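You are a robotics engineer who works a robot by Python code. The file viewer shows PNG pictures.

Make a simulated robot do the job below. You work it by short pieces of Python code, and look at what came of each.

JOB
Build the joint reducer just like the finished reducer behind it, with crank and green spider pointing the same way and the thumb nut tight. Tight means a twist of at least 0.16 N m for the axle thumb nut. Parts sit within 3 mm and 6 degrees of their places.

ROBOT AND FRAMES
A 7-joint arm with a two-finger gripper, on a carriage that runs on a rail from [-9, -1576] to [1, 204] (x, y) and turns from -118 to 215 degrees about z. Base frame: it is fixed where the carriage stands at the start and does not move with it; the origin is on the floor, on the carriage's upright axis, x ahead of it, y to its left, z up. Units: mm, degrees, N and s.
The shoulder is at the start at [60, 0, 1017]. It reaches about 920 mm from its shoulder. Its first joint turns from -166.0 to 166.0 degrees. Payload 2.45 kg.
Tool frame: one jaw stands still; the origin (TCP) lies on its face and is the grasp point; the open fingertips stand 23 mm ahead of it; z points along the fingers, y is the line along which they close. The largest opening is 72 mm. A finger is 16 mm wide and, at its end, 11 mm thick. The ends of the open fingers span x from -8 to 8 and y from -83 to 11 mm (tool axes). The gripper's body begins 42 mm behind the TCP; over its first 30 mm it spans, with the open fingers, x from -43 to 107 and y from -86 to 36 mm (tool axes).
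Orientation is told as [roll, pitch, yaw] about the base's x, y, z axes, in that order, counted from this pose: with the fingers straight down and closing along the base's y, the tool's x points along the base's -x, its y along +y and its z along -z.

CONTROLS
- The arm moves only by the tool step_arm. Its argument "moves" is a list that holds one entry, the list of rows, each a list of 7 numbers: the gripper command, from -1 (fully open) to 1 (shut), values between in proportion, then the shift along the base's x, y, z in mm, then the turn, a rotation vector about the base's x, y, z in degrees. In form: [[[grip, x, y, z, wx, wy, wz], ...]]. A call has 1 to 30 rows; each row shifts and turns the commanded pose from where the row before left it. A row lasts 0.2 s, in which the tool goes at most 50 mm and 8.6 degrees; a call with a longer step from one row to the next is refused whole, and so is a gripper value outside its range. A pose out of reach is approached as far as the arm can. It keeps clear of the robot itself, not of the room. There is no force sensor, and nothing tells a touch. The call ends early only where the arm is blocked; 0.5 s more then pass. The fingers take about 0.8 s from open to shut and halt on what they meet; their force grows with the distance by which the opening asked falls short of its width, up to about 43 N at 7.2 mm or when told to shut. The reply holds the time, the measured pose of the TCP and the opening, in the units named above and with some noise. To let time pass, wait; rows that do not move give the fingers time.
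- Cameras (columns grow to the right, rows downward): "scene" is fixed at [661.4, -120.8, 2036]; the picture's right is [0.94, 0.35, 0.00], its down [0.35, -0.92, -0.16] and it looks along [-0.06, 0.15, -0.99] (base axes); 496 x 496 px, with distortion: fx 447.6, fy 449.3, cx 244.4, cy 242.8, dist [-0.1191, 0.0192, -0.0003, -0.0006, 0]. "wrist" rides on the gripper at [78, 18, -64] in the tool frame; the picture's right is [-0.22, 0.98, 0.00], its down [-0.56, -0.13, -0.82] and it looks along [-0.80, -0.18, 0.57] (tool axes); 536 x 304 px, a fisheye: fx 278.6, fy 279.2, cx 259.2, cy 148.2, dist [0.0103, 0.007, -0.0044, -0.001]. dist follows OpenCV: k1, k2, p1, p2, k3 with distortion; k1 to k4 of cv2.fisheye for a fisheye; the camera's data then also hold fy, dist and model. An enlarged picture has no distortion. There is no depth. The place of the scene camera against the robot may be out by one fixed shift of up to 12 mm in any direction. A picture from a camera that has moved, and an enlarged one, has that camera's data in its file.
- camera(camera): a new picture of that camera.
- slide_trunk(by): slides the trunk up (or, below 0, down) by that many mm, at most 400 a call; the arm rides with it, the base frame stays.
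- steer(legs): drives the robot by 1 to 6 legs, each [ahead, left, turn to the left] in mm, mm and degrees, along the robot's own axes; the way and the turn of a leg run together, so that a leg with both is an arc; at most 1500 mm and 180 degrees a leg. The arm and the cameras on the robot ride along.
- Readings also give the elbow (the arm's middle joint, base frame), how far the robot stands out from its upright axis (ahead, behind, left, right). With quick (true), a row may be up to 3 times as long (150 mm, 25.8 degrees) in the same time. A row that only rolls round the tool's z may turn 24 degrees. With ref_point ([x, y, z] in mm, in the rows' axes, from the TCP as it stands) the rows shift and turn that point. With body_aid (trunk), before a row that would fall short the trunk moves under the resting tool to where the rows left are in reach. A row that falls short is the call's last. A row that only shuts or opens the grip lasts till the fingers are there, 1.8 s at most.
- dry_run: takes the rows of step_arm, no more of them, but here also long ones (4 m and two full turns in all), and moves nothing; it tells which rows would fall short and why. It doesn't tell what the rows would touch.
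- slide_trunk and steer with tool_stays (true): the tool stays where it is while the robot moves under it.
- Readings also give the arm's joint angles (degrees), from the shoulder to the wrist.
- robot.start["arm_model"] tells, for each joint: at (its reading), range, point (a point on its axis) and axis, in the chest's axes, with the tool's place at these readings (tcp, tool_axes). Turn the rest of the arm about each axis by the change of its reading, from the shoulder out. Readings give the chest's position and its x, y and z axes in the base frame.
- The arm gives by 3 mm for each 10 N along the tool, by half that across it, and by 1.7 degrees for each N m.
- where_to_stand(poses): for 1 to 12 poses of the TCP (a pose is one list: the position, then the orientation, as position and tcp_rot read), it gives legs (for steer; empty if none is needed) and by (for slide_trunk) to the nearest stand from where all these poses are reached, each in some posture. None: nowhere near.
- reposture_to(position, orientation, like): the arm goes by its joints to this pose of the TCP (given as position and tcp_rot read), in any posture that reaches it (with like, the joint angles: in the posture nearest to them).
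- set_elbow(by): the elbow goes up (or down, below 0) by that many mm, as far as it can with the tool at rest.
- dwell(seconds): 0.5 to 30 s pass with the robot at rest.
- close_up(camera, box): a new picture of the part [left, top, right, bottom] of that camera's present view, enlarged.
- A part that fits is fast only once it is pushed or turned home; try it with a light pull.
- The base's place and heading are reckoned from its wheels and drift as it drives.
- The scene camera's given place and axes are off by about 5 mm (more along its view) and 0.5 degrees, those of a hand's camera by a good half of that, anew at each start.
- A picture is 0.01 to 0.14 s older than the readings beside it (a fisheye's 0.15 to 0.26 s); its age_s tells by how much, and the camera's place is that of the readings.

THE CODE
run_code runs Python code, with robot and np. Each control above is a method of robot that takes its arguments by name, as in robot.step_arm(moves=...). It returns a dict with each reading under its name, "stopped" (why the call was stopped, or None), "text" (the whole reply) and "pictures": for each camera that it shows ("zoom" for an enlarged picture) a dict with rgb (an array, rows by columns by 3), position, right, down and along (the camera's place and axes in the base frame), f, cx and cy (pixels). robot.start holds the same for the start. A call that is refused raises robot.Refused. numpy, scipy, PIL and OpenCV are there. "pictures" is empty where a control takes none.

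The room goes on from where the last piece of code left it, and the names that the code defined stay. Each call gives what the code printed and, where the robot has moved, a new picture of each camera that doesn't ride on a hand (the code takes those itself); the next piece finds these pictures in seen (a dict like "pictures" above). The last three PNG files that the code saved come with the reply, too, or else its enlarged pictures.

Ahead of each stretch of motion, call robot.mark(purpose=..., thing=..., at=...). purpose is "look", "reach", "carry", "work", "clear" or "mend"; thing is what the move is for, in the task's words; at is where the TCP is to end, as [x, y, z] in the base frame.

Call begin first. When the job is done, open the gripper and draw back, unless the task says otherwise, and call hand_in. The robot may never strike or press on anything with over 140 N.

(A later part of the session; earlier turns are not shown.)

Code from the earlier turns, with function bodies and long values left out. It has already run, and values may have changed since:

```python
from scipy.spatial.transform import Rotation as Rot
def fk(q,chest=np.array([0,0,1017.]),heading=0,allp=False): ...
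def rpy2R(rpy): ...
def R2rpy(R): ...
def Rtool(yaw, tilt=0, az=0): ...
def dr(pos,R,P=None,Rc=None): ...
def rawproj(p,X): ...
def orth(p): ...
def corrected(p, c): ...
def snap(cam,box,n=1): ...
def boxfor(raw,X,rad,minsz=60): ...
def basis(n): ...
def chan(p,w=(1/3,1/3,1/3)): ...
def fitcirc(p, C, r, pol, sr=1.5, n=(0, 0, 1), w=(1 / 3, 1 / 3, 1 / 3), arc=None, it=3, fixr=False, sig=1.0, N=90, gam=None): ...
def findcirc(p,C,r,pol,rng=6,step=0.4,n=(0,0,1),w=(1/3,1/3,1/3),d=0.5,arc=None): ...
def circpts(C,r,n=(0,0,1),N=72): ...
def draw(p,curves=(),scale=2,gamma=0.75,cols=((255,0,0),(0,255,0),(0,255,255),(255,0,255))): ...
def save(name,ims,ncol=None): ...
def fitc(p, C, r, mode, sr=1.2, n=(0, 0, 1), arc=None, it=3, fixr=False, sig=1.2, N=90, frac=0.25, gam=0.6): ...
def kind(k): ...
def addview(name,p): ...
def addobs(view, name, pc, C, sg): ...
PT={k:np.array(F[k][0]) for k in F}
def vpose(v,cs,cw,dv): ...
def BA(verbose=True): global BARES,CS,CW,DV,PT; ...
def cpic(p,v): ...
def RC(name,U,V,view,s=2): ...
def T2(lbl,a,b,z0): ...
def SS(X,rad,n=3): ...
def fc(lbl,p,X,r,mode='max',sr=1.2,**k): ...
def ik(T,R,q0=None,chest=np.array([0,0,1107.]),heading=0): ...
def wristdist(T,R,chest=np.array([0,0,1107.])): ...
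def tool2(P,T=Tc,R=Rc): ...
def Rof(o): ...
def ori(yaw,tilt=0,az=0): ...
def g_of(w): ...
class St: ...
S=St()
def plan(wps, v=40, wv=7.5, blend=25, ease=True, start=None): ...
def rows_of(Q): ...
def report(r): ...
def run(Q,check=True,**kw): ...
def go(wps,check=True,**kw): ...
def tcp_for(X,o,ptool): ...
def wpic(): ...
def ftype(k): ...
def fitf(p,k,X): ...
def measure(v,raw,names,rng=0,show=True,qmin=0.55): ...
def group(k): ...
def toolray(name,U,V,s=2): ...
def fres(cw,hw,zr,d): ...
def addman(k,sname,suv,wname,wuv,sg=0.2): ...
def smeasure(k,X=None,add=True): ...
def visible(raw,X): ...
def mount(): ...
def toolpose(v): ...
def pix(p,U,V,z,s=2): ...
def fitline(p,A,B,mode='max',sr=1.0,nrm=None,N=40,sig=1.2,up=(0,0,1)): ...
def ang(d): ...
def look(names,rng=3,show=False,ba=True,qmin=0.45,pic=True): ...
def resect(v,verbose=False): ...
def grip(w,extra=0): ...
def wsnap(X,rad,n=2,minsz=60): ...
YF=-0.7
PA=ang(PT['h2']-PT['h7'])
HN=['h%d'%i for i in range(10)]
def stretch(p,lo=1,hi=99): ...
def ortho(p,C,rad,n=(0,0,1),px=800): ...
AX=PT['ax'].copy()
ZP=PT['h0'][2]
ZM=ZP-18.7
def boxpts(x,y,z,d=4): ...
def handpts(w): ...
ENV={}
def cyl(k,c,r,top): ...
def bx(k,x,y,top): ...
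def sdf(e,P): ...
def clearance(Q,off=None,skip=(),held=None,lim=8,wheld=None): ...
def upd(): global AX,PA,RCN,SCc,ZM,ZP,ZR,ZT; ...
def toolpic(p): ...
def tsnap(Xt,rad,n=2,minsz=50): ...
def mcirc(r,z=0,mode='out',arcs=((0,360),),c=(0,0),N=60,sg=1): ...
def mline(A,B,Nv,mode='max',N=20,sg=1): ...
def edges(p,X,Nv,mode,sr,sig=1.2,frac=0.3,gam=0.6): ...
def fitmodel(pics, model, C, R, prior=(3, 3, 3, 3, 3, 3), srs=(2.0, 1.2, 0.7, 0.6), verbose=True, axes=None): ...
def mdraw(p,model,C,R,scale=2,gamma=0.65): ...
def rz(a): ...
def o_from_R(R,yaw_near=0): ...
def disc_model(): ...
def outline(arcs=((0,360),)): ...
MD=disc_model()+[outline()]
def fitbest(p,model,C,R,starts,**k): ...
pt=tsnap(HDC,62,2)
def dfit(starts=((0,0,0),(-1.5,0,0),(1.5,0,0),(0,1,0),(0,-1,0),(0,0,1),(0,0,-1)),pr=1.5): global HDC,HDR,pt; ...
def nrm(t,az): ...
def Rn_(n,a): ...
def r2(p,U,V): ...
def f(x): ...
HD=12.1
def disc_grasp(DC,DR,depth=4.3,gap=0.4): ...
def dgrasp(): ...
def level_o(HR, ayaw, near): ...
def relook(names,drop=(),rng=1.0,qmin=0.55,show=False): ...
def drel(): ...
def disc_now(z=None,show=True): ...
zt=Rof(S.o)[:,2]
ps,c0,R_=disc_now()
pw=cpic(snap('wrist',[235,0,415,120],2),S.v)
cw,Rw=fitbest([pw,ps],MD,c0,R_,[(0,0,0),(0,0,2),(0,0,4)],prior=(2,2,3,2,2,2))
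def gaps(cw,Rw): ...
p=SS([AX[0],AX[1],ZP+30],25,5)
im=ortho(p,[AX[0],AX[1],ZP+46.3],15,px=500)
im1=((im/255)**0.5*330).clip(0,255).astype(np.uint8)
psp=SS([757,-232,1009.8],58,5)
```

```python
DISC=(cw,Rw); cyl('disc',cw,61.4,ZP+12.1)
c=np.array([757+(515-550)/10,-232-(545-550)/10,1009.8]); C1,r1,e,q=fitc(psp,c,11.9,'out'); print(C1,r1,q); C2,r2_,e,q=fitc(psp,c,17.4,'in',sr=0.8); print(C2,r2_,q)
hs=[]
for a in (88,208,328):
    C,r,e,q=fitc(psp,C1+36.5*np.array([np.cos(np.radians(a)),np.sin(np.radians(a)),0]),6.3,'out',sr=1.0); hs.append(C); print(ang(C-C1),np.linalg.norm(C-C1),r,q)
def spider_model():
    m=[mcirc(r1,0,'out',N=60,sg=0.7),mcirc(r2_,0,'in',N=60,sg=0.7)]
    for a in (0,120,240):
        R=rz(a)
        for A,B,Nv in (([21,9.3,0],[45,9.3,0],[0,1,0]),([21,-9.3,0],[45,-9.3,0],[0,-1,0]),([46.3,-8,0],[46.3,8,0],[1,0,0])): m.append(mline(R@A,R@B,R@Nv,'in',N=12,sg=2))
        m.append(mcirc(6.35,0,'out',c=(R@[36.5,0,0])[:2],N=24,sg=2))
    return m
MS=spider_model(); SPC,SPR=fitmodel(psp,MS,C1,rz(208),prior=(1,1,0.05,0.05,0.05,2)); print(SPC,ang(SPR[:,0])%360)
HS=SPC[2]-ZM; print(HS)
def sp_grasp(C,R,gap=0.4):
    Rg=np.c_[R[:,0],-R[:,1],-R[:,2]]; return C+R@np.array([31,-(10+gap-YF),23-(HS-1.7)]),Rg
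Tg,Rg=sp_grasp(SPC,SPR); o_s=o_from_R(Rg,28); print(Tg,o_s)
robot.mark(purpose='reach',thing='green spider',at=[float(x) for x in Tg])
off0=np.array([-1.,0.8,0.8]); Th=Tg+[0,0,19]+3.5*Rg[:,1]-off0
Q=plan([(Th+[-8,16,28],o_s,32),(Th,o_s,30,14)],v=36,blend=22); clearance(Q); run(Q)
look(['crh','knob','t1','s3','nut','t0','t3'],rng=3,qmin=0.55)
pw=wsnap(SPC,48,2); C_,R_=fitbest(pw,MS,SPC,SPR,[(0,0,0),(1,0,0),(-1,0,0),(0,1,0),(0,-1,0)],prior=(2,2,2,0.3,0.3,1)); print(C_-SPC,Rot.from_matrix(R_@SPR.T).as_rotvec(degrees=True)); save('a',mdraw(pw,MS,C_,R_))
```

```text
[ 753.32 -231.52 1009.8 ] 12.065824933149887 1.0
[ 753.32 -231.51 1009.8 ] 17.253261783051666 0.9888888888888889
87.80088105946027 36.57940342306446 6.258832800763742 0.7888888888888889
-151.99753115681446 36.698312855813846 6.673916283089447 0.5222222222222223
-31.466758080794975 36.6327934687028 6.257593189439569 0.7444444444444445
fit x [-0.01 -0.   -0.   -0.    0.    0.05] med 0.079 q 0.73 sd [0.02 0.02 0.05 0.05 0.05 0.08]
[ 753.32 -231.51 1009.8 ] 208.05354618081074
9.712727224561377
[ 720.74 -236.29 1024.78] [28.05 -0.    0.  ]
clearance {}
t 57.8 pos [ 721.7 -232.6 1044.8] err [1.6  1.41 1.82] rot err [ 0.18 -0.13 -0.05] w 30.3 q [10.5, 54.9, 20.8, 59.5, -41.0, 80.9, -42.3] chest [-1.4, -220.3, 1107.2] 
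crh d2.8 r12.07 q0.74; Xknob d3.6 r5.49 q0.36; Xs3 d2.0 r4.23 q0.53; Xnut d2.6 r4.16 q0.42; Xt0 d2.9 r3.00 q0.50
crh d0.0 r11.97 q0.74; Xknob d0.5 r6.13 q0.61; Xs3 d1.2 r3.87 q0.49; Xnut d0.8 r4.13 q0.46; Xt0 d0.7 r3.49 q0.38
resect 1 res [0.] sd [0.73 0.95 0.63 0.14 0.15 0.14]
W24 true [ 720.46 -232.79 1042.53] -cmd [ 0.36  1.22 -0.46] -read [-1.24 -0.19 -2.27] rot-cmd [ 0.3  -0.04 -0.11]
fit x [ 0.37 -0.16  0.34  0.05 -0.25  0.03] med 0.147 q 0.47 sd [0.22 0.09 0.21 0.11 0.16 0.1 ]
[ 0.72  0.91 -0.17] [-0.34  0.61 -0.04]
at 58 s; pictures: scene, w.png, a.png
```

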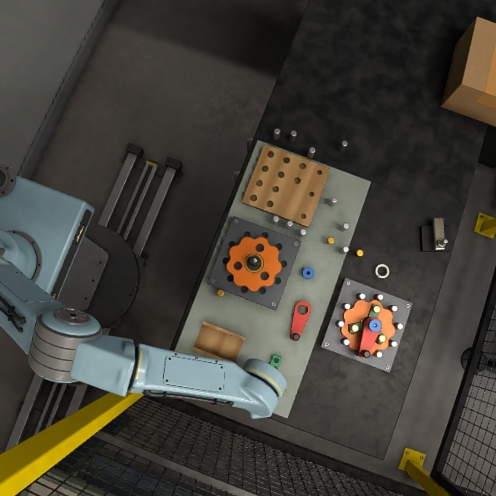

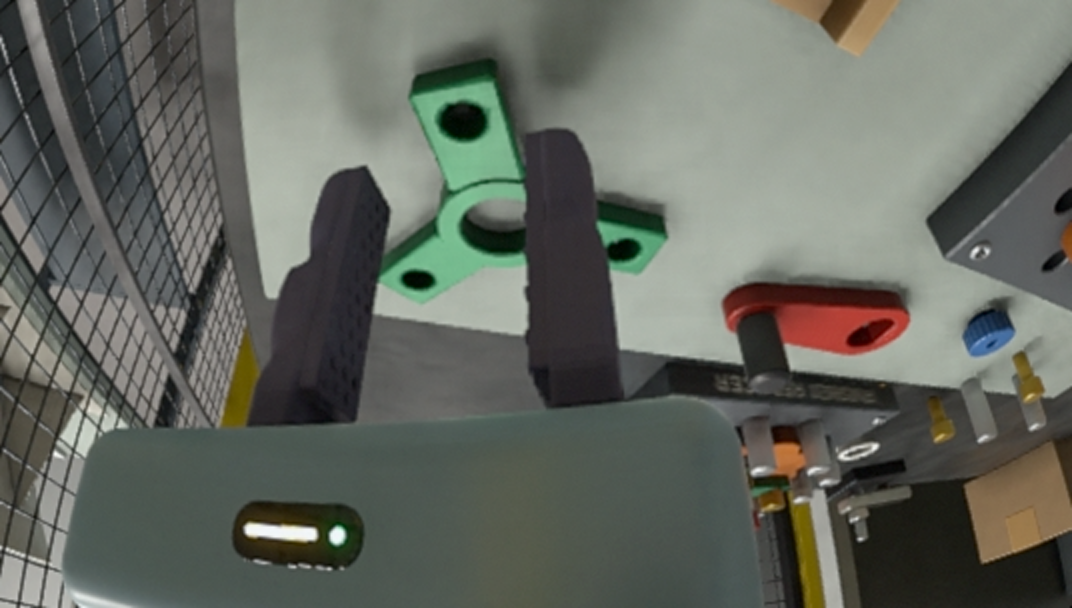

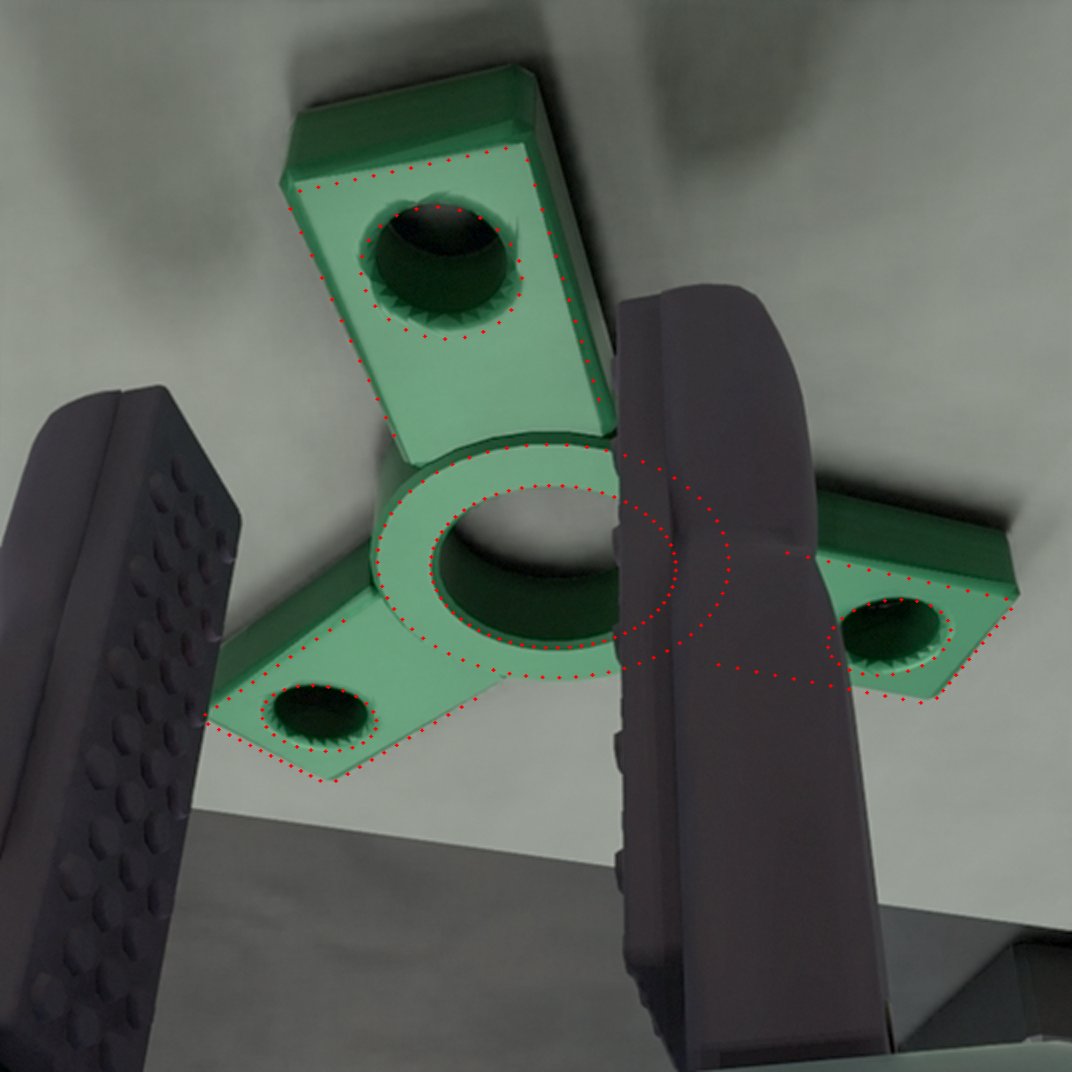

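```python
def spider_model(hz=0.6,hw=8.85,en=45.9):
    m=[mcirc(12.06,hz,'out',N=60,sg=0.7),mcirc(17.25,hz,'in',N=60,sg=0.7)]
    for a in (0,120,240):
        R=rz(a)
        for A,B,Nv in (([21,hw,0],[44,hw,0],[0,1,0]),([21,-hw,0],[44,-hw,0],[0,-1,0]),([en,-7.5,0],[en,7.5,0],[1,0,0])): m.append(mline(R@A,R@B,R@Nv,'in',N=14,sg=1.3))
        m.append(mcirc(6.3,0,'out',c=(R@[36.55,0,0])[:2],N=24,sg=3))
    return m
best=[]
for hz in (0.3,0.6,0.9):
  for hw,en in ((8.7,45.7),(8.9,45.9),(9.1,46.1)):
    M_=spider_model(hz,hw,en); c1,r_1=fitmodel(psp,M_,SPC,SPR,prior=(1,1,0.05,0.05,0.05,2),verbose=False); q1=fitmodel.q
    c2,r_2=fitmodel(pw,M_,C_-[0,0,0.5],SPR,prior=(2,2,2,0.15,0.15,0.5),verbose=False); best.append((fitmodel.q+q1,hz,hw,en,q1,fitmodel.q,c2-c1))
for b in sorted(best,key=lambda b:-b[0])[:4]: print(b)
b=max(best,key=lambda b:b[0]); MS=spider_model(*b[1:4]); HZ=b[1]
SPC,SPR=fitmodel(psp,MS,SPC,SPR,prior=(1,1,0.05,0.05,0.05,2)); C_,R_=fitmodel(pw,MS,SPC+b[6],SPR,prior=(2,2,2,0.15,0.15,0.5)); save('a',mdraw(pw,MS,C_,R_))
Tg,Rg=sp_grasp(C_,R_); Rerr=S.R@Rof(S.o).T; o_s=o_from_R(Rerr.T@Rg,28); Pg=Tg-S.off; print(o_s,Pg-S.P)
```

```text
(np.float64(1.4874213836477987), 0.6, 9.1, 46.1, np.float64(0.8364779874213837), np.float64(0.6509433962264151), array([ 0.5 ,  0.87, -0.36]))
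(np.float64(1.4245283018867925), 0.9, 9.1, 46.1, np.float64(0.8270440251572327), np.float64(0.5974842767295597), array([ 0.16,  0.78, -0.28]))
(np.float64(1.4182389937106918), 0.3, 9.1, 46.1, np.float64(0.8490566037735849), np.float64(0.5691823899371069), array([ 0.87,  0.93, -0.44]))
(np.float64(1.39937106918239), 0.6, 8.9, 45.9, np.float64(0.7830188679245284), np.float64(0.6163522012578616), array([0.07, 0.8 , 0.03]))
fit x [ 0.01 -0.08 -0.   -0.    0.    0.12] med 0.058 q 0.84 sd [0.01 0.02 0.05 0.05 0.05 0.05]
fit x [-0.    0.    0.   -0.02 -0.1  -0.01] med 0.093 q 0.66 sd [0.14 0.05 0.13 0.07 0.1  0.08]
[28.26 -0.14 -0.32] [  0.77  -2.62 -18.05]
at 58 s; pictures: a.png
```

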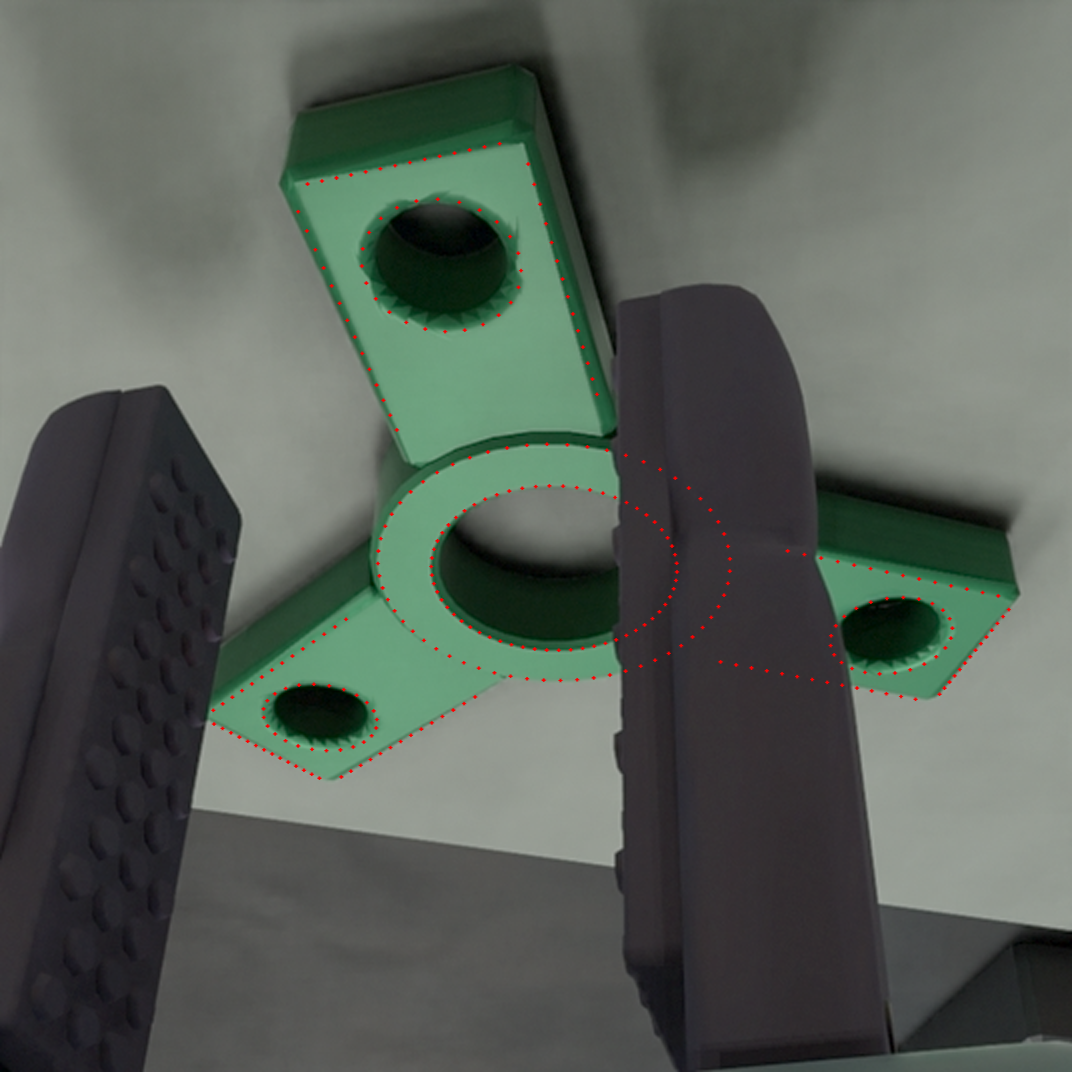

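```python
ty=Rg[:,1]; Pg=Pg+[0,0,0.3]
go([(Pg+1.8*ty+[0,0,7],o_s,29,8),(Pg,o_s,26,4)],blend=3)
grip(0)
HSC=Rg.T@(C_-Tg); HSR=Rg.T@R_
def hfit(model,HC,HR,rad,starts=((0,0,0),(1,0,0),(-1,0,0),(0,1,0),(0,-1,0),(0,0,1),(0,0,-1)),pr=(0.5,0.5,1)):
    global pt
    pt=tsnap(HC,rad,2); C,R=fitbest(pt,model,HC,HR,starts,prior=(3,3,3)+tuple(pr)); print('in hand',C,'rot',Rot.from_matrix(R@HR.T).as_rotvec(degrees=True)); return C,R
HSC,HSR=hfit(MS,HSC,HSR,48); save('a',mdraw(pt,MS,HSC,HSR))
```

```text
t 59.2 pos [ 721.9 -235.1 1026.7] err [1.03 1.53 1.46] rot err [ 0.46 -0.18  0.14] w 26.6 q [10.7, 56.0, 20.6, 60.4, -40.8, 78.5, -41.6] chest [-1.4, -220.3, 1107.2] 
t 60.0 pos [ 721.9 -235.2 1026.7] err [1.03 1.43 1.46] rot err [ 0.46 -0.18  0.14] w 19.2 q [10.7, 56.0, 20.6, 60.4, -40.8, 78.5, -41.6] chest [-1.4, -220.3, 1107.2] 
fit x [ 0.02 -0.    0.02 -0.   -0.04 -0.  ] med 0.088 q 0.59 sd [0.18 0.06 0.14 0.08 0.12 0.09]
in hand [-30.6  -10.02  15.37] rot [ 0.09  0.29 -0.04]
at 60 s; pictures: scene, a.png
```

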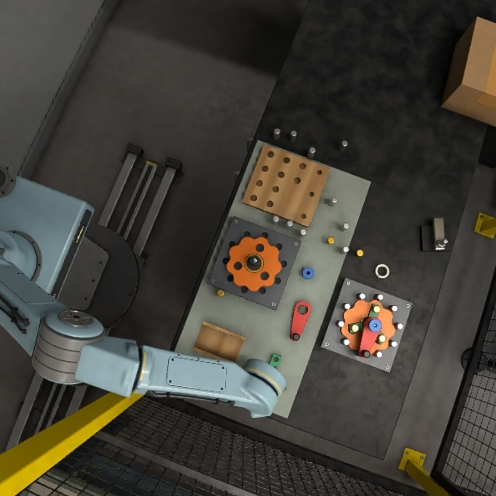

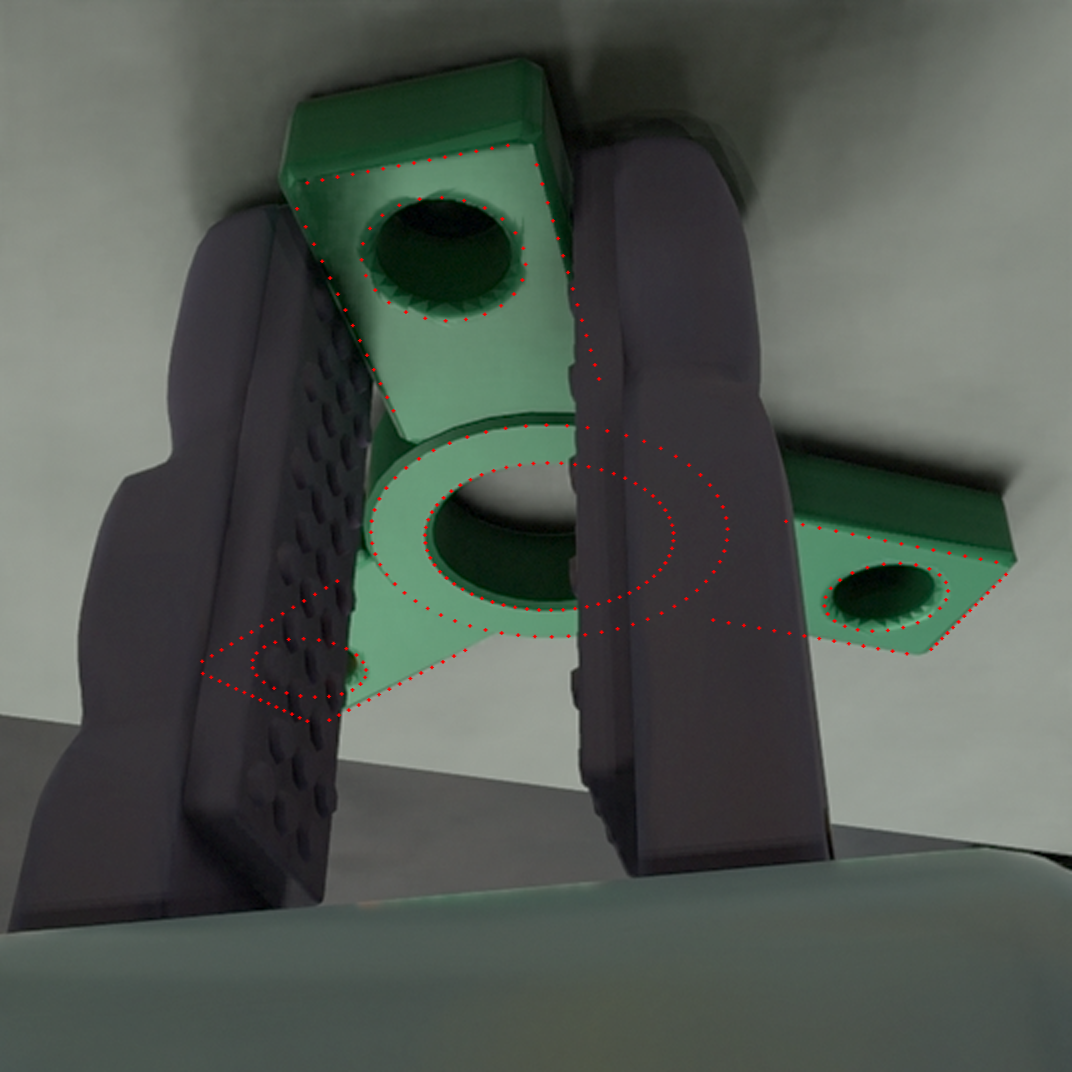

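```python
o_sp=level_o(HSR,PA+120.1,30); print(o_sp)
AX0=np.array([AX[0],AX[1],ZP]); off0=np.array([0.,1,1])
Tf=tcp_for(AX0+[0,0,12.4+HS],o_sp,HSC); Th=tcp_for(AX0+[0,0,50.5+HS],o_sp,HSC)-off0
robot.mark(purpose='carry',thing='green spider',at=[float(x) for x in Tf])
hs_=np.vstack([circpts([0,0,-HS],r_) for r_ in (11.4,18)]+[boxpts((17,47),(-10,10),(-HS,-HS+.1),4)@rz(a).T for a in (0,120,240)])@HSR.T+HSC
Q=plan([(S.P+[-12,8,55],S.o,0,26),(Th+[25,-50,18],o_sp,0,36),(Th+[0,0,16],o_sp,0,20),(Th,o_sp,0,10)],blend=[30,30,8])
c=clearance(Q,off=off0,held=hs_,wheld=19); print(len(Q))
if min(list(c.values())+[9])>2:
    run(Q); HSC,HSR=hfit(MS,HSC,HSR,48,starts=((0,0,0),)); look(['ax','s3','s2','h8','h9','h7','h1','h2','nut','crh','p7','p8','p9'],rng=3,show=True,qmin=0.55)
    print('rel',S.T+S.R@HSC-AX0,'tilt',np.degrees((S.R@HSR)[:2,2]),'dir',(ang(S.R@HSR[:,0])-PA)%360)
```

```text
[29.7   0.21  0.22]
clearance {('fing', 'mat'): 6.8, ('held', 'mat'): 4.1, ('held', 'axle'): 7.3, ('held', 'shaft'): 4.0}
14
t 63.0 pos [ 604.7  -15.7 1094.9] err [1.63 2.13 1.68] rot err [0.05 0.14 0.01] w 19.2 q [-5.6, 40.3, 24.6, 80.9, -37.9, 73.5, -16.9] chest [-1.7, -220.3, 1106.2] 
fit x [ 0.03 -0.01  0.02  0.01 -0.01 -0.01] med 0.085 q 0.59 sd [0.19 0.06 0.14 0.08 0.12 0.08]
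in hand [-30.65  -9.88  15.45] rot [0.04 0.01 0.12]
ax d0.6 r1.96 q1.00; s3 d1.1 r3.60 q1.00; Xh8 d0.8 r9.95 q0.96; Xh9 d4.3 r9.98 q0.86; h7 d1.5 r7.87 q0.62; Xh2 d1.0 r7.96 q0.53; Xnut d0.2 r5.90 q0.86; crh d0.7 r11.90 q0.66; p7 d1.0 r5.21 q0.84; p8 d0.9 r5.15 q0.86; p9 d0.8 r5.09 q0.89
s3 d0.1 r3.62 q1.00; Xh8 d0.0 r9.96 q0.93; Xh9 d0.1 r9.81 q0.76; h7 d0.1 r7.93 q0.62; h2 d0.2 r8.03 q0.57; Xnut d0.1 r5.91 q0.88; crh d0.1 r11.96 q0.64; p7 d0.1 r5.30 q0.79; p8 d0.0 r5.21 q0.84; p9 d0.2 r5.14 q0.82
resect 7 res [0.06 0.09 0.08 0.05 0.08 0.02 0.09] sd [0.12 0.2  0.16 0.07 0.07 0.05]
W25 true [ 603.32  -16.98 1094.96] -cmd [0.25 0.86 1.73] -read [-1.38 -1.28  0.06] rot-cmd [0.12 0.22 0.1 ]
rel [ 0.16  0.08 60.76] tilt [ 0.21 -0.08] dir 120.07575885562176
at 63 s; pictures: scene, w.png, feat.png
```

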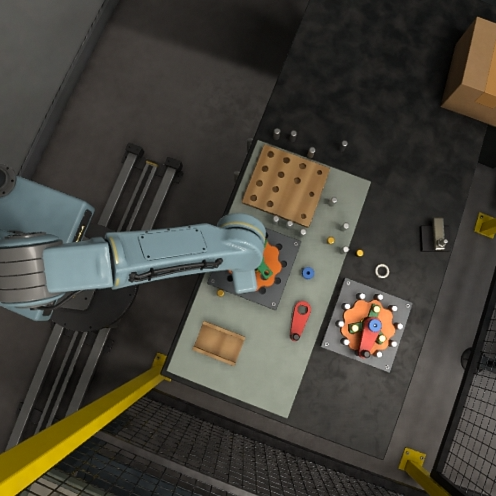

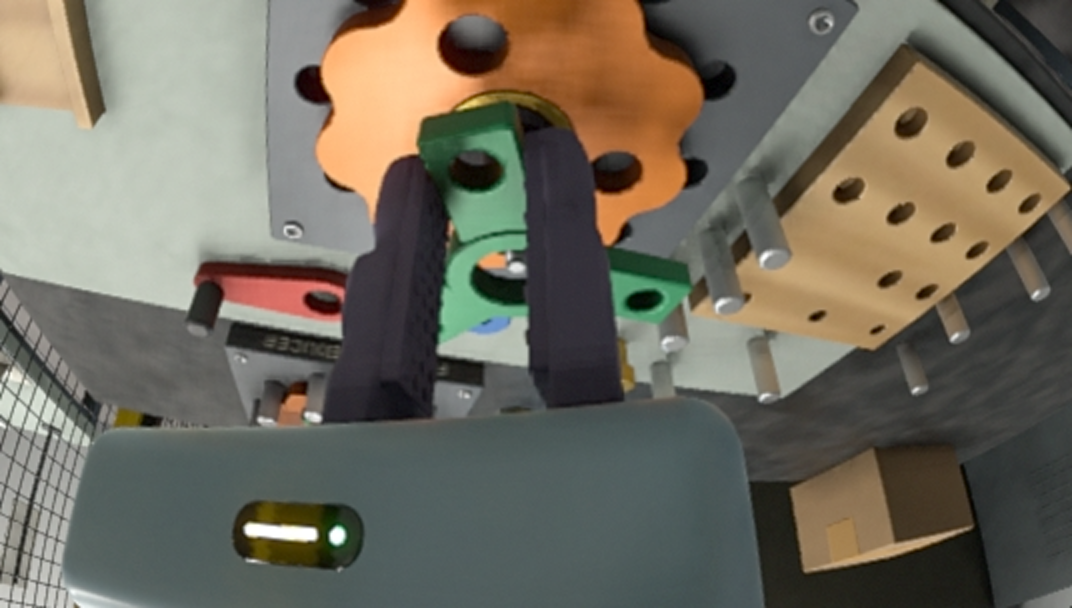

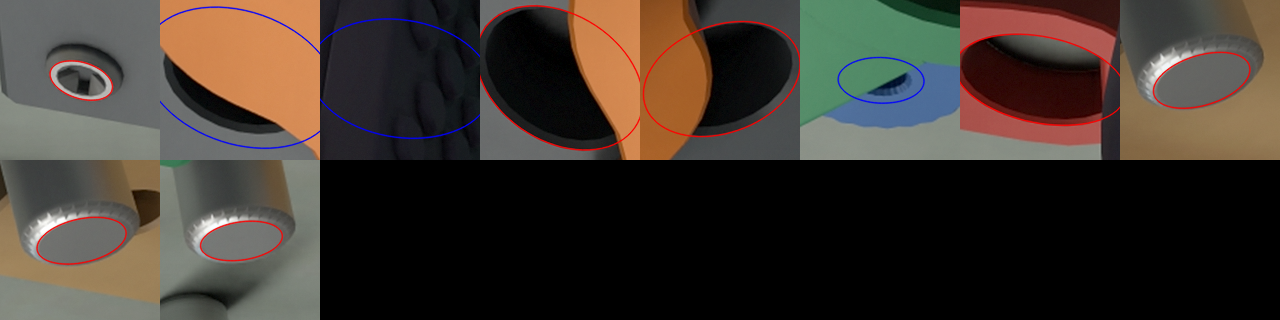

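```python
rel=S.T+S.R@HSC-AX0; d=np.array([-0.1,0.1,12.4+HS+0.3-rel[2]])
go([(S.P+[d[0],d[1],-11],S.o,0,4),(S.P+d+[0,0,5],S.o,0,9),(S.P+d,S.o,0,4)],blend=3)
HSC,HSR=hfit(MS,HSC,HSR,48,starts=((0,0,0),(0,0,-1))); look(['s3','s2','h7','h2','crh','p7','p8','p9','r8','r7'],rng=3,qmin=0.55)
print('rel',S.T+S.R@HSC-AX0,'tilt',np.degrees((S.R@HSR)[:2,2]),'dir',(ang(S.R@HSR[:,0])-PA)%360)
```

```text
t 64.7 pos [ 604.7  -17.1 1055.5] err [1.73 0.63 0.63] rot err [0.05 0.14 0.01] w 19.2 q [-5.7, 42.6, 24.0, 83.7, -37.2, 67.5, -13.8] chest [-1.9, -220.4, 1106.2] 
fit x [ 0.04 -0.01  0.03 -0.02 -0.04 -0.01] med 0.104 q 0.57 sd [0.18 0.06 0.14 0.08 0.12 0.09]
in hand [-30.76  -9.9   15.59] rot [-0.26  0.15 -0.11]
s3 d0.8 r3.60 q1.00; s2 d2.3 r3.66 q0.68; h7 d0.5 r7.82 q0.58; h2 d2.1 r7.90 q0.60; crh d1.2 r11.88 q0.61; Xp7 d4.0 r3.25 q0.92; r8 d2.6 r7.50 q0.77; r7 d2.8 r7.29 q0.70
s3 d0.2 r3.63 q1.00; h7 d0.1 r7.89 q0.59; h2 d0.2 r7.98 q0.60; crh d0.1 r11.95 q0.61; p7 d0.3 r5.29 q0.74; r8 d0.1 r7.58 q0.76; r7 d0.2 r7.38 q0.69
resect 7 res [0.09 0.1  0.1  0.08 0.12 0.12 0.09] sd [0.1  0.14 0.14 0.06 0.07 0.05]
W26 true [ 603.67  -17.01 1056.72] -cmd [0.71 0.72 1.84] -read [-1.03  0.09  1.22] rot-cmd [0.06 0.29 0.06]
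rel [ 0.6   0.05 22.33] tilt [ 0.53 -0.17] dir 120.14298704131681
at 65 s; pictures: scene, w.png
```

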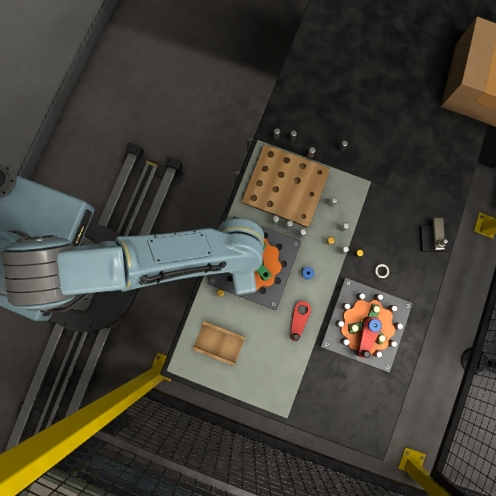

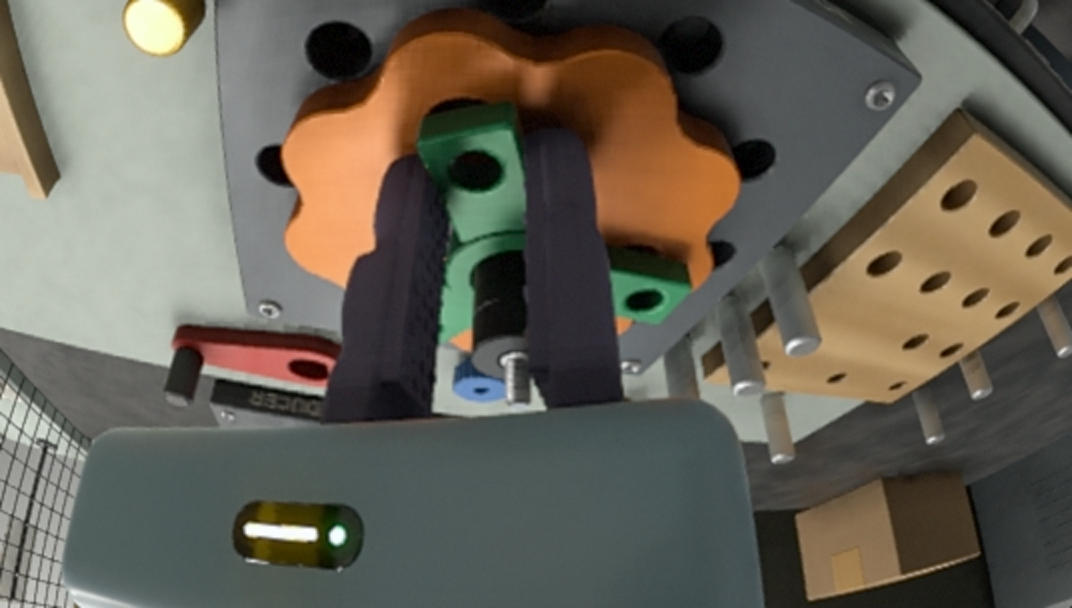

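```python
cyl('spider',AX,47.5,ZP+22.7)
def release(thing,w,up,side=2.0,o=None,shift=(0,0,0),v=22):
    ty=Rof(S.o)[:,1]; robot.mark(purpose='clear',thing=thing,at=[float(x) for x in S.P+side*ty+[0,0,up]+np.array(shift)])
    grip(w); return go([(S.P+side*ty,S.o,w,5),(S.P+side*ty+[0,0,up]+np.array(shift),S.o if o is None else o,w,v)],blend=1.5)
release('green spider',27,20)
RB=7.75; o_b=ori(30)
def pin_T(top,o,r,depth,gap=0.4):
    # the pin's axis passes the fingertips' middle, their lowest corner 'depth' under the pin's top
    R=Rof(o); s=np.hypot(*R[:2,2]); return tcp_for(np.array(top)-[0,0,depth-8*s],o,[0,YF-r-gap,23])
Tg=pin_T(PT['b3'],o_b,RB,8.0); off0=np.array([0.5,0.8,1.5]); Th=Tg+[0,0,17]+3*Rof(o_b)[:,1]-off0
robot.mark(purpose='reach',thing='brass output pin',at=[float(x) for x in Tg])
Q=plan([(Th+[3,22,14],o_b,26,26),(Th,o_b,25,12)],blend=15); clearance(Q); run(Q)
look(['b3','s3','h7','h8','h6','crh','knob','nut'],rng=3,qmin=0.55)
pw=wsnap(PT['b3']-[0,0,14],22,3); save('a',draw(pw,[circpts(PT['b3']-[0,0,1.3],7.75),circpts(PT['b3']-[0,0,9.5],7.75),circpts(PT['b3']-[0,0,29.5],4.9)]))
ps=SS(AX0+[0,0,22],55,4); SPC,SPR=fitmodel(ps,MS,AX0+[0,0,22.0],rz(PA+120),prior=(1,1,0.05,0.05,0.05,2)); print(SPC-AX0,(ang(SPR[:,0])-PA)%360)
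```

```text
t 65.3 pos [ 604.6  -17.  1055.4] err [1.63 0.73 0.53] rot err [0.05 0.14 0.01] w 27.2 q [-5.8, 42.6, 23.9, 83.7, -37.2, 67.4, -13.8] chest [-1.8, -220.4, 1106.2] 
t 66.3 pos [ 605.2  -15.2 1074.2] err [ 3.22  0.79 -0.68] rot err [0.05 0.14 0.01] w 27.2 q [-5.9, 41.4, 24.1, 82.6, -37.3, 70.1, -15.1] chest [-1.8, -220.4, 1106.2] 
clearance {}
t 67.8 pos [ 583.   -92.7 1063. ] err [ 1.25 -1.08  1.99] rot err [ 0.29 -0.3   0.  ] w 25.4 q [3.7, 37.1, 25.8, 94.1, -35.6, 61.9, -17.5] chest [-1.8, -220.5, 1106.6] 
b3 d3.5 r6.42 q1.00; Xs3 d0.3 r3.73 q0.24
b3 d0.0 r6.42 q1.00; s3 d0.5 r3.62 q0.96
resect 2 res [0.03 0.04] sd [0.44 0.17 0.55 0.15 0.13 0.08]
W27 true [ 582.74  -90.48 1062.1 ] -cmd [1.   1.14 1.09] -read [-0.26  2.22 -0.9 ] rot-cmd [ 0.36 -0.22  0.02]
fit x [-0.48  0.55 -0.    0.01 -0.    0.7 ] med 0.141 q 0.53 sd [0.02 0.02 0.05 0.05 0.05 0.07]
[ 0.69 -0.24 22.  ] 120.70061492765313
at 68 s; pictures: scene, w.png, a.png
```

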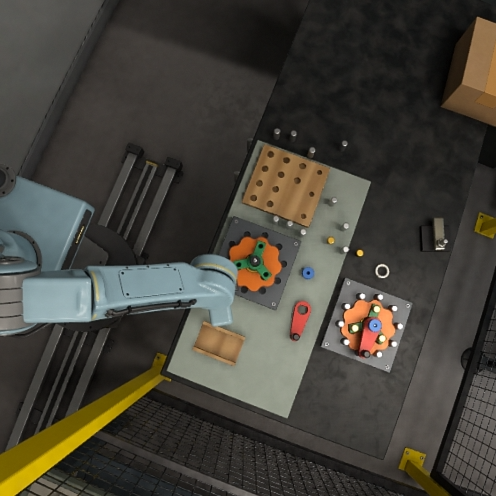

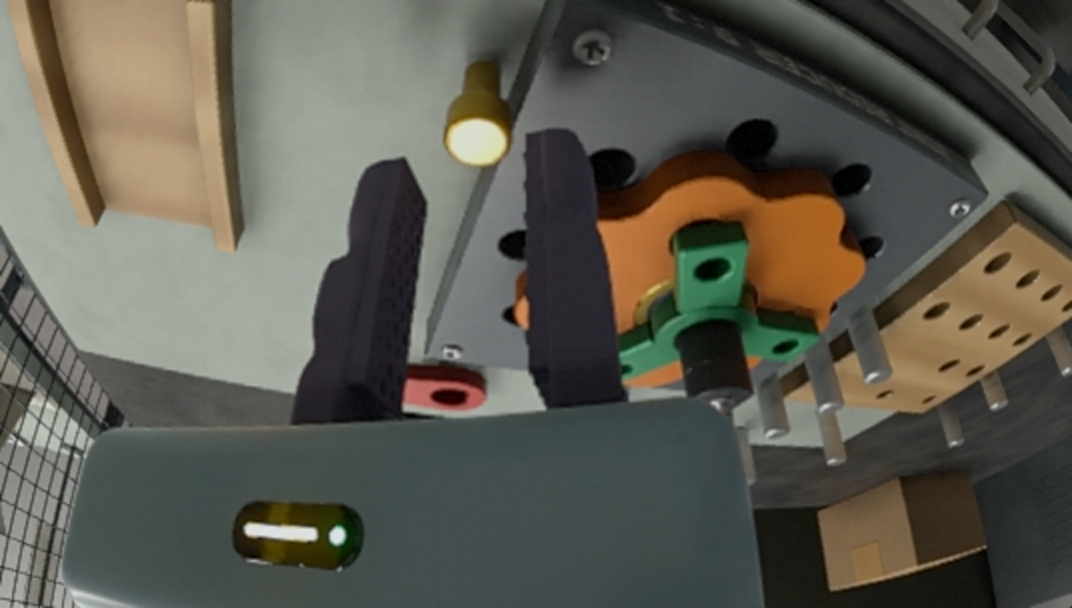

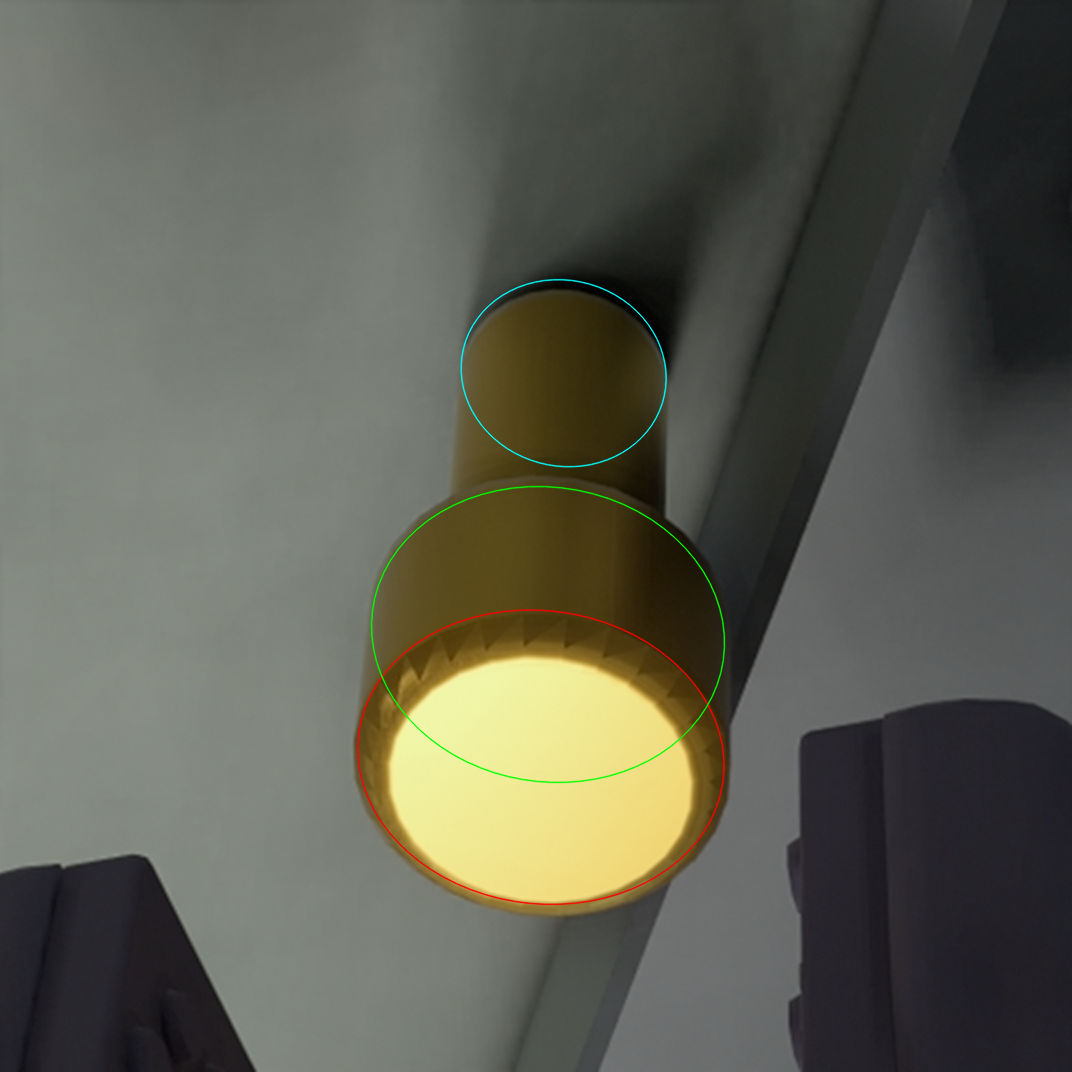

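```python
relook(['h4','h3','h5','r7','r8','p7','p8','p9','crh','s0'])
def silh(C,R,p,r,z0,z1,N=12,sg=1.0):
    c=R.T@(p['position']-C); d=np.hypot(c[0],c[1]); a0=np.arctan2(c[1],c[0]); da=np.arccos(r/d); out=[]
    for s in (-1,1):
        u=np.array([np.cos(a0+s*da),np.sin(a0+s*da),0]); out.append(mline(u*r+[0,0,z0],u*r+[0,0,z1],u,'max',N=N,sg=sg))
    return out,np.degrees(a0)
def MB(C,R,p):
    s,a0=silh(C,R,p,4.9,-20,-28); s2,_=silh(C,R,p,8.0,-2.5,-8.5,N=6,sg=2)
    return [mcirc(6.45,0,'in',N=60)]+s+s2+[mcirc(4.9,-28.9,'max',arcs=((a0-60,a0+60),),N=48,sg=2)]
def MP_(C,R,p):
    s,a0=silh(C,R,p,6.9,-18,-37,N=16)
    return [mcirc(5.2,0,'in',N=60)]+s+[mcirc(6.9,-38.8,'max',arcs=((a0-60,a0+60),),N=48,sg=2)]
RB=8.0
def pin_grasp(k,o,r,depth,wopen):
    Rerr=S.R@Rof(S.o).T; Tg=pin_T(PT[k],o,r,depth); Pg=Tg-S.off; ty=Rof(o)[:,1]
    go([(Pg+1.6*ty+[0,0,depth-1],o,wopen,8),(Pg,o,2*r+6,4.5)],blend=3); grip(0)
    Rg=Rerr@Rof(o); HC=Rg.T@(PT[k]-Tg); HC[1]=-0.5-S.last['width']/2; return HC,Rg.T
def pinfit(M,HC,HR,L):
    global pt
    pt=tsnap(HC+HR@np.array([0,0,-L*0.45]),L*0.45+7,2); C,R=fitbest(pt,M,HC,HR,[(0,0,0),(1,0,0),(-1,0,0),(0,0,1),(0,0,-1)],prior=(1,1,1,1,1,0.01))
    print('in hand',C,'d',C-HC,'tilt',np.degrees((HR.T@R)[:2,2])); return C,R
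HC,HR=pin_grasp('b3',o_b,RB,8.0,25)
HC,HR=pinfit(MB,HC,HR,30.5); save('a',mdraw(pt,MB,HC,HR))
```

```text
h4 d0.7 r7.90 q0.69; Xh3 d1.9 r9.13 q0.62; h5 d0.3 r7.89 q0.76; r7 d0.8 r7.39 q0.57; r8 d0.4 r7.32 q0.61; p7 d0.7 r5.17 q0.72; Xp8 d1.3 r3.74 q0.62; p9 d0.8 r5.26 q0.76; Xs0 d0.9 r3.19 q0.63
resect 8 res [0.07 0.07 0.13 0.03 0.04 0.14 0.01 0.11] sd [0.13 0.09 0.16 0.04 0.06 0.03]
off [0.69 1.12 1.54]
t 68.9 pos [ 583.4  -95.1 1047. ] err [ 0.47 -0.78  3.04] rot err [ 0.27 -0.07  0.  ] w 22.5 q [3.7, 38.4, 25.3, 94.9, -35.6, 59.5, -16.5] chest [-1.8, -220.4, 1106.6] 
t 69.8 pos [ 583.4  -95.  1046.7] err [ 0.47 -0.68  2.74] rot err [0.22 0.01 0.  ] w 14.7 q [3.7, 38.4, 25.3, 94.9, -35.6, 59.5, -16.5] chest [-1.8, -220.4, 1106.6] 
fit x [ 0.09  0.03 -0.09 -0.01  0.03  0.  ] med 0.019 q 0.79 sd [0.23 0.08 0.25 0.14 0.21 0.01]
in hand [-1.61 -7.76 14.23] d [-1.69  0.09 -0.74] tilt [-0.15 -0.28]
at 70 s; pictures: scene, a.png
```

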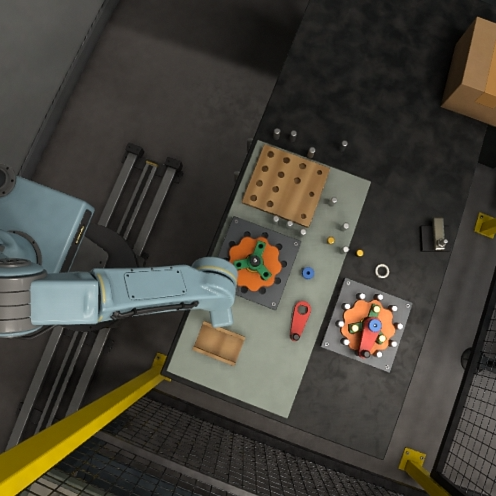

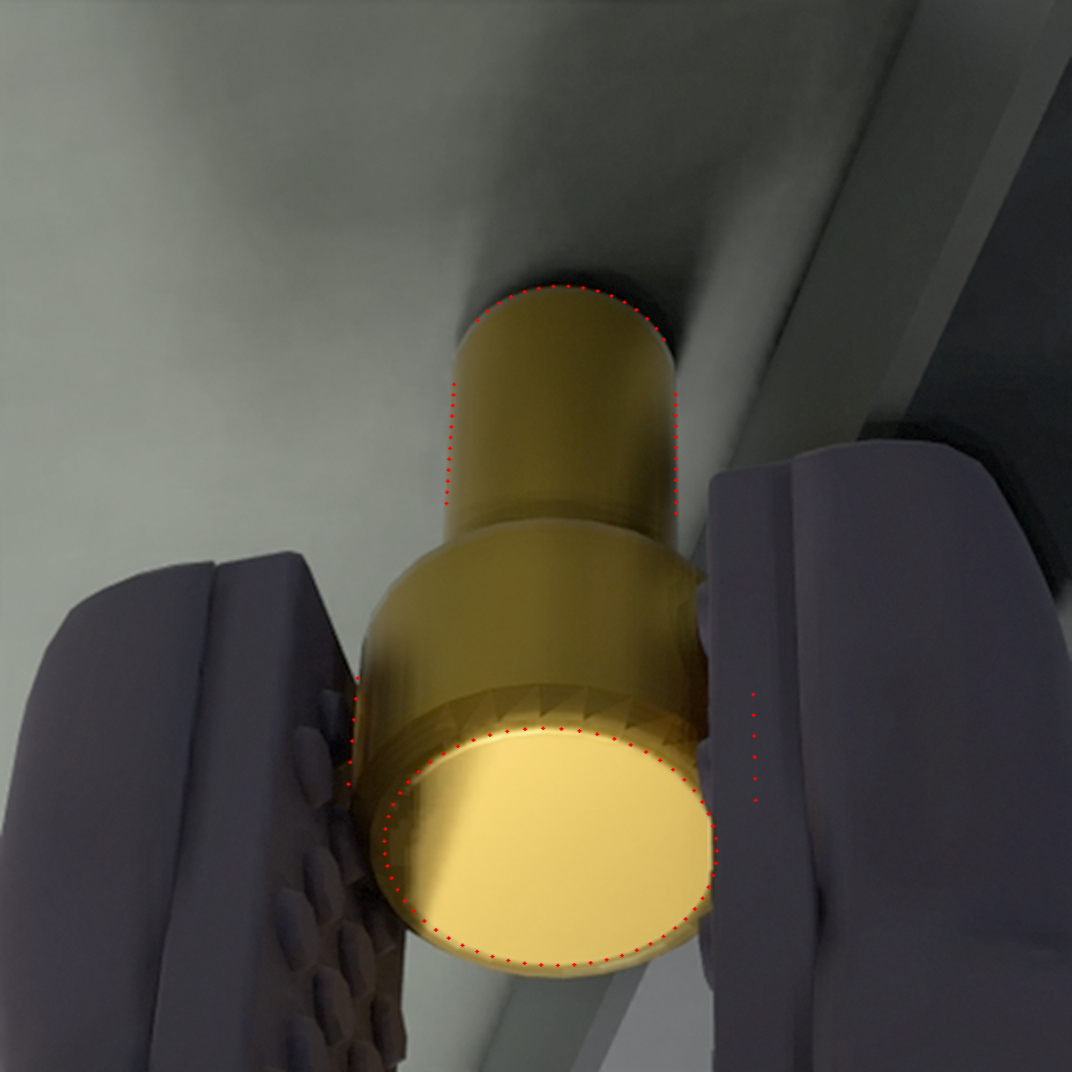

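```python
look(['h4','h5','h7','s3','r7','r8','p7','p9','crh'],rng=3,qmin=0.55)
print('b3 by map',S.R.T@(PT['b3']-S.T),'by fit',HC)
```

```text
h4 d2.5 r7.99 q0.78; h5 d2.4 r7.96 q0.76; Xr7 d3.1 r7.16 q0.37; Xr8 d3.3 r7.28 q0.39; Xp7 d3.2 r3.60 q0.54; Xp9 d3.0 r3.83 q0.42
h4 d0.1 r8.00 q0.73; h5 d0.0 r7.92 q0.76; Xr7 d0.2 r7.15 q0.41; Xr8 d0.1 r7.51 q0.53; p7 d0.0 r5.26 q0.59; Xp9 d0.2 r5.35 q0.54
resect 3 res [0.08 0.05 0.02] sd [0.3  0.41 0.51 0.12 0.13 0.06]
W28 true [ 582.5   -95.35 1045.26] -cmd [-0.43 -1.03  1.3 ] -read [-0.9  -0.35 -1.44] rot-cmd [ 0.21 -0.1   0.07]
b3 by map [-1.99 -7.84 14.74] by fit [-1.61 -7.76 14.23]
at 70 s; pictures: w.png
```

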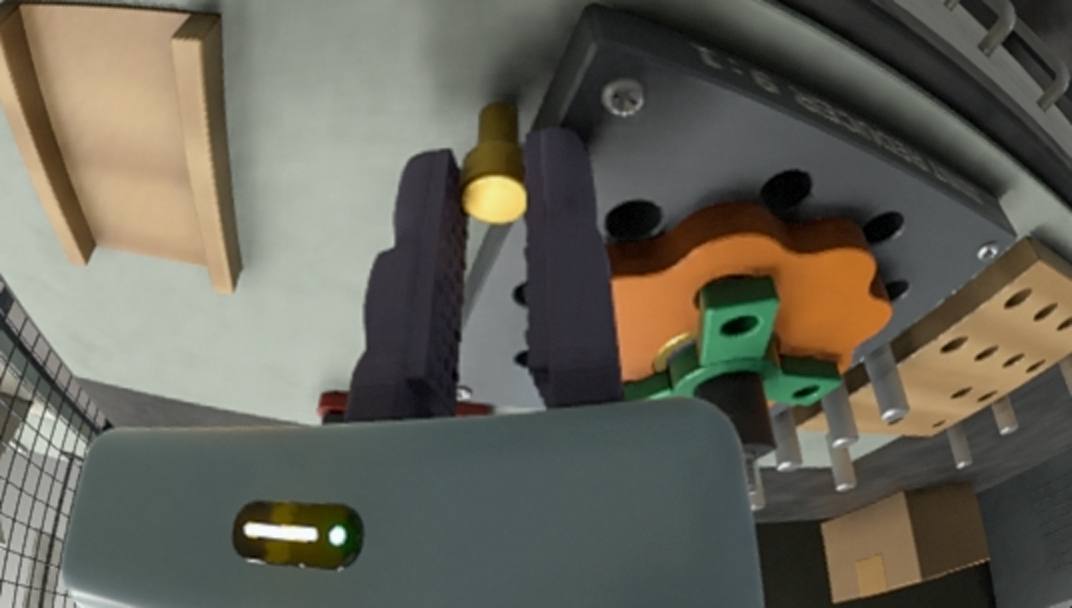

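```python
LB=30.5; ENV.pop('b3')
def sp_hole(i): return SPC+SPR@(36.58*np.array([np.cos(np.radians(120*i)),np.sin(np.radians(120*i)),0]))
def pinpts(HC,HR,r,L): return np.vstack([circpts([0,0,-L],r,N=16),circpts([0,0,-L+8],r,N=16)])@HR.T+HC
def keep_level(HR,yaw):
    # orientation at about this yaw for which the held pin is upright
    R=Rof(ori(yaw)); a=R@HR[:,2]; ax_=np.cross(a,[0,0,1.]); s=np.linalg.norm(ax_)
    return o_from_R(Rot.from_rotvec(ax_/max(s,1e-9)*np.arcsin(min(s,1))).as_matrix()@R,yaw)
H=sp_hole(1); print(H-AX0); o_p=keep_level(HR,-5); print(o_p); off0=np.array([0.3,0.5,1.4])
Tf=tcp_for(H+[0,0,10.2],o_p,HC); Th=tcp_for(H+[0,0,LB+4.5],o_p,HC)-off0
robot.mark(purpose='carry',thing='brass output pin',at=[float(x) for x in Tf])
Q=plan([(S.P+[0,-2,50],S.o,0,25),(Th+[-8,-10,14],o_p,0,28),(Th,o_p,0,9)],blend=[22,12]); c=clearance(Q,off=off0,held=pinpts(HC,HR,4.9,LB),wheld=15)
if min(list(c.values())+[9])>1.5:
    run(Q); look(['ax','s3','s2','h7','h8','h0','h1','crh','nut','knob','p8','p9','t0','t1'],rng=3,qmin=0.55); HC,HR=pinfit(MB,HC,HR,LB)
    B=S.T+S.R@(HC-HR[:,2]*LB); print('tip rel hole',B-H)
```

```text
[ 32.47 -18.35  22.  ]
[-5.    0.03  0.06]
clearance {('fing', 'plate'): 7.1, ('held', 'plate'): 2.6, ('held', 'mat'): 4.1, ('held', 'spider'): 3.8}
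t 72.3 pos [ 667.8  -19.5 1090.7] err [1.9  1.8  2.09] rot err [ 0.22 -0.29  0.  ] w 14.7 q [-10.4, 47.9, 15.6, 64.1, -35.6, 81.8, 7.1] chest [-1.9, -220.5, 1106.6] 
Xax d2.8 r2.73 q0.60; s3 d4.6 r3.65 q0.93; s2 d3.7 r3.67 q0.98; Xh8 d4.2 r9.99 q0.96; h0 d3.6 r8.02 q0.56; crh d5.1 r12.18 q0.66; nut d4.3 r4.09 q1.00; Xknob d5.2 r5.37 q0.37; p8 d3.3 r5.19 q0.89; p9 d3.7 r5.19 q0.90; Xt0 d3.7 r4.00 q0.54; Xt1 d4.3 r3.99 q0.46
ax d0.1 r2.03 q0.80; s3 d0.0 r3.60 q0.93; s2 d0.2 r3.63 q0.98; h7 d0.3 r8.53 q0.72; Xh8 d0.0 r9.95 q0.97; h0 d0.1 r7.92 q0.56; h1 d0.0 r7.94 q0.64; crh d0.1 r12.02 q0.68; nut d0.1 r4.04 q0.99; knob d0.2 r5.48 q0.68; p8 d0.1 r5.13 q0.93; p9 d0.0 r5.12 q0.91; t0 d0.3 r3.67 q0.97; Xt1 d1.0 r3.95 q0.50
resect 12 res [0.17 0.07 0.09 0.17 0.08 0.04 0.02 0.1  0.12 0.04 0.04 0.07] sd [0.08 0.09 0.1  0.04 0.04 0.03]
W29 true [ 666.27  -19.69 1089.63] -cmd [0.37 1.61 1.02] -read [-1.53 -0.19 -1.07] rot-cmd [ 0.33 -0.16 -0.01]
fit x [-0.23 -0.03  0.22 -0.04 -0.14  0.  ] med 0.029 q 0.76 sd [0.26 0.07 0.26 0.13 0.24 0.01]
in hand [-1.19 -7.39 13.63] d [ 0.43  0.38 -0.6 ] tilt [-0.15  0.27]
tip rel hole [-0.22  1.61  4.68]
at 72 s; pictures: scene, w.png
```

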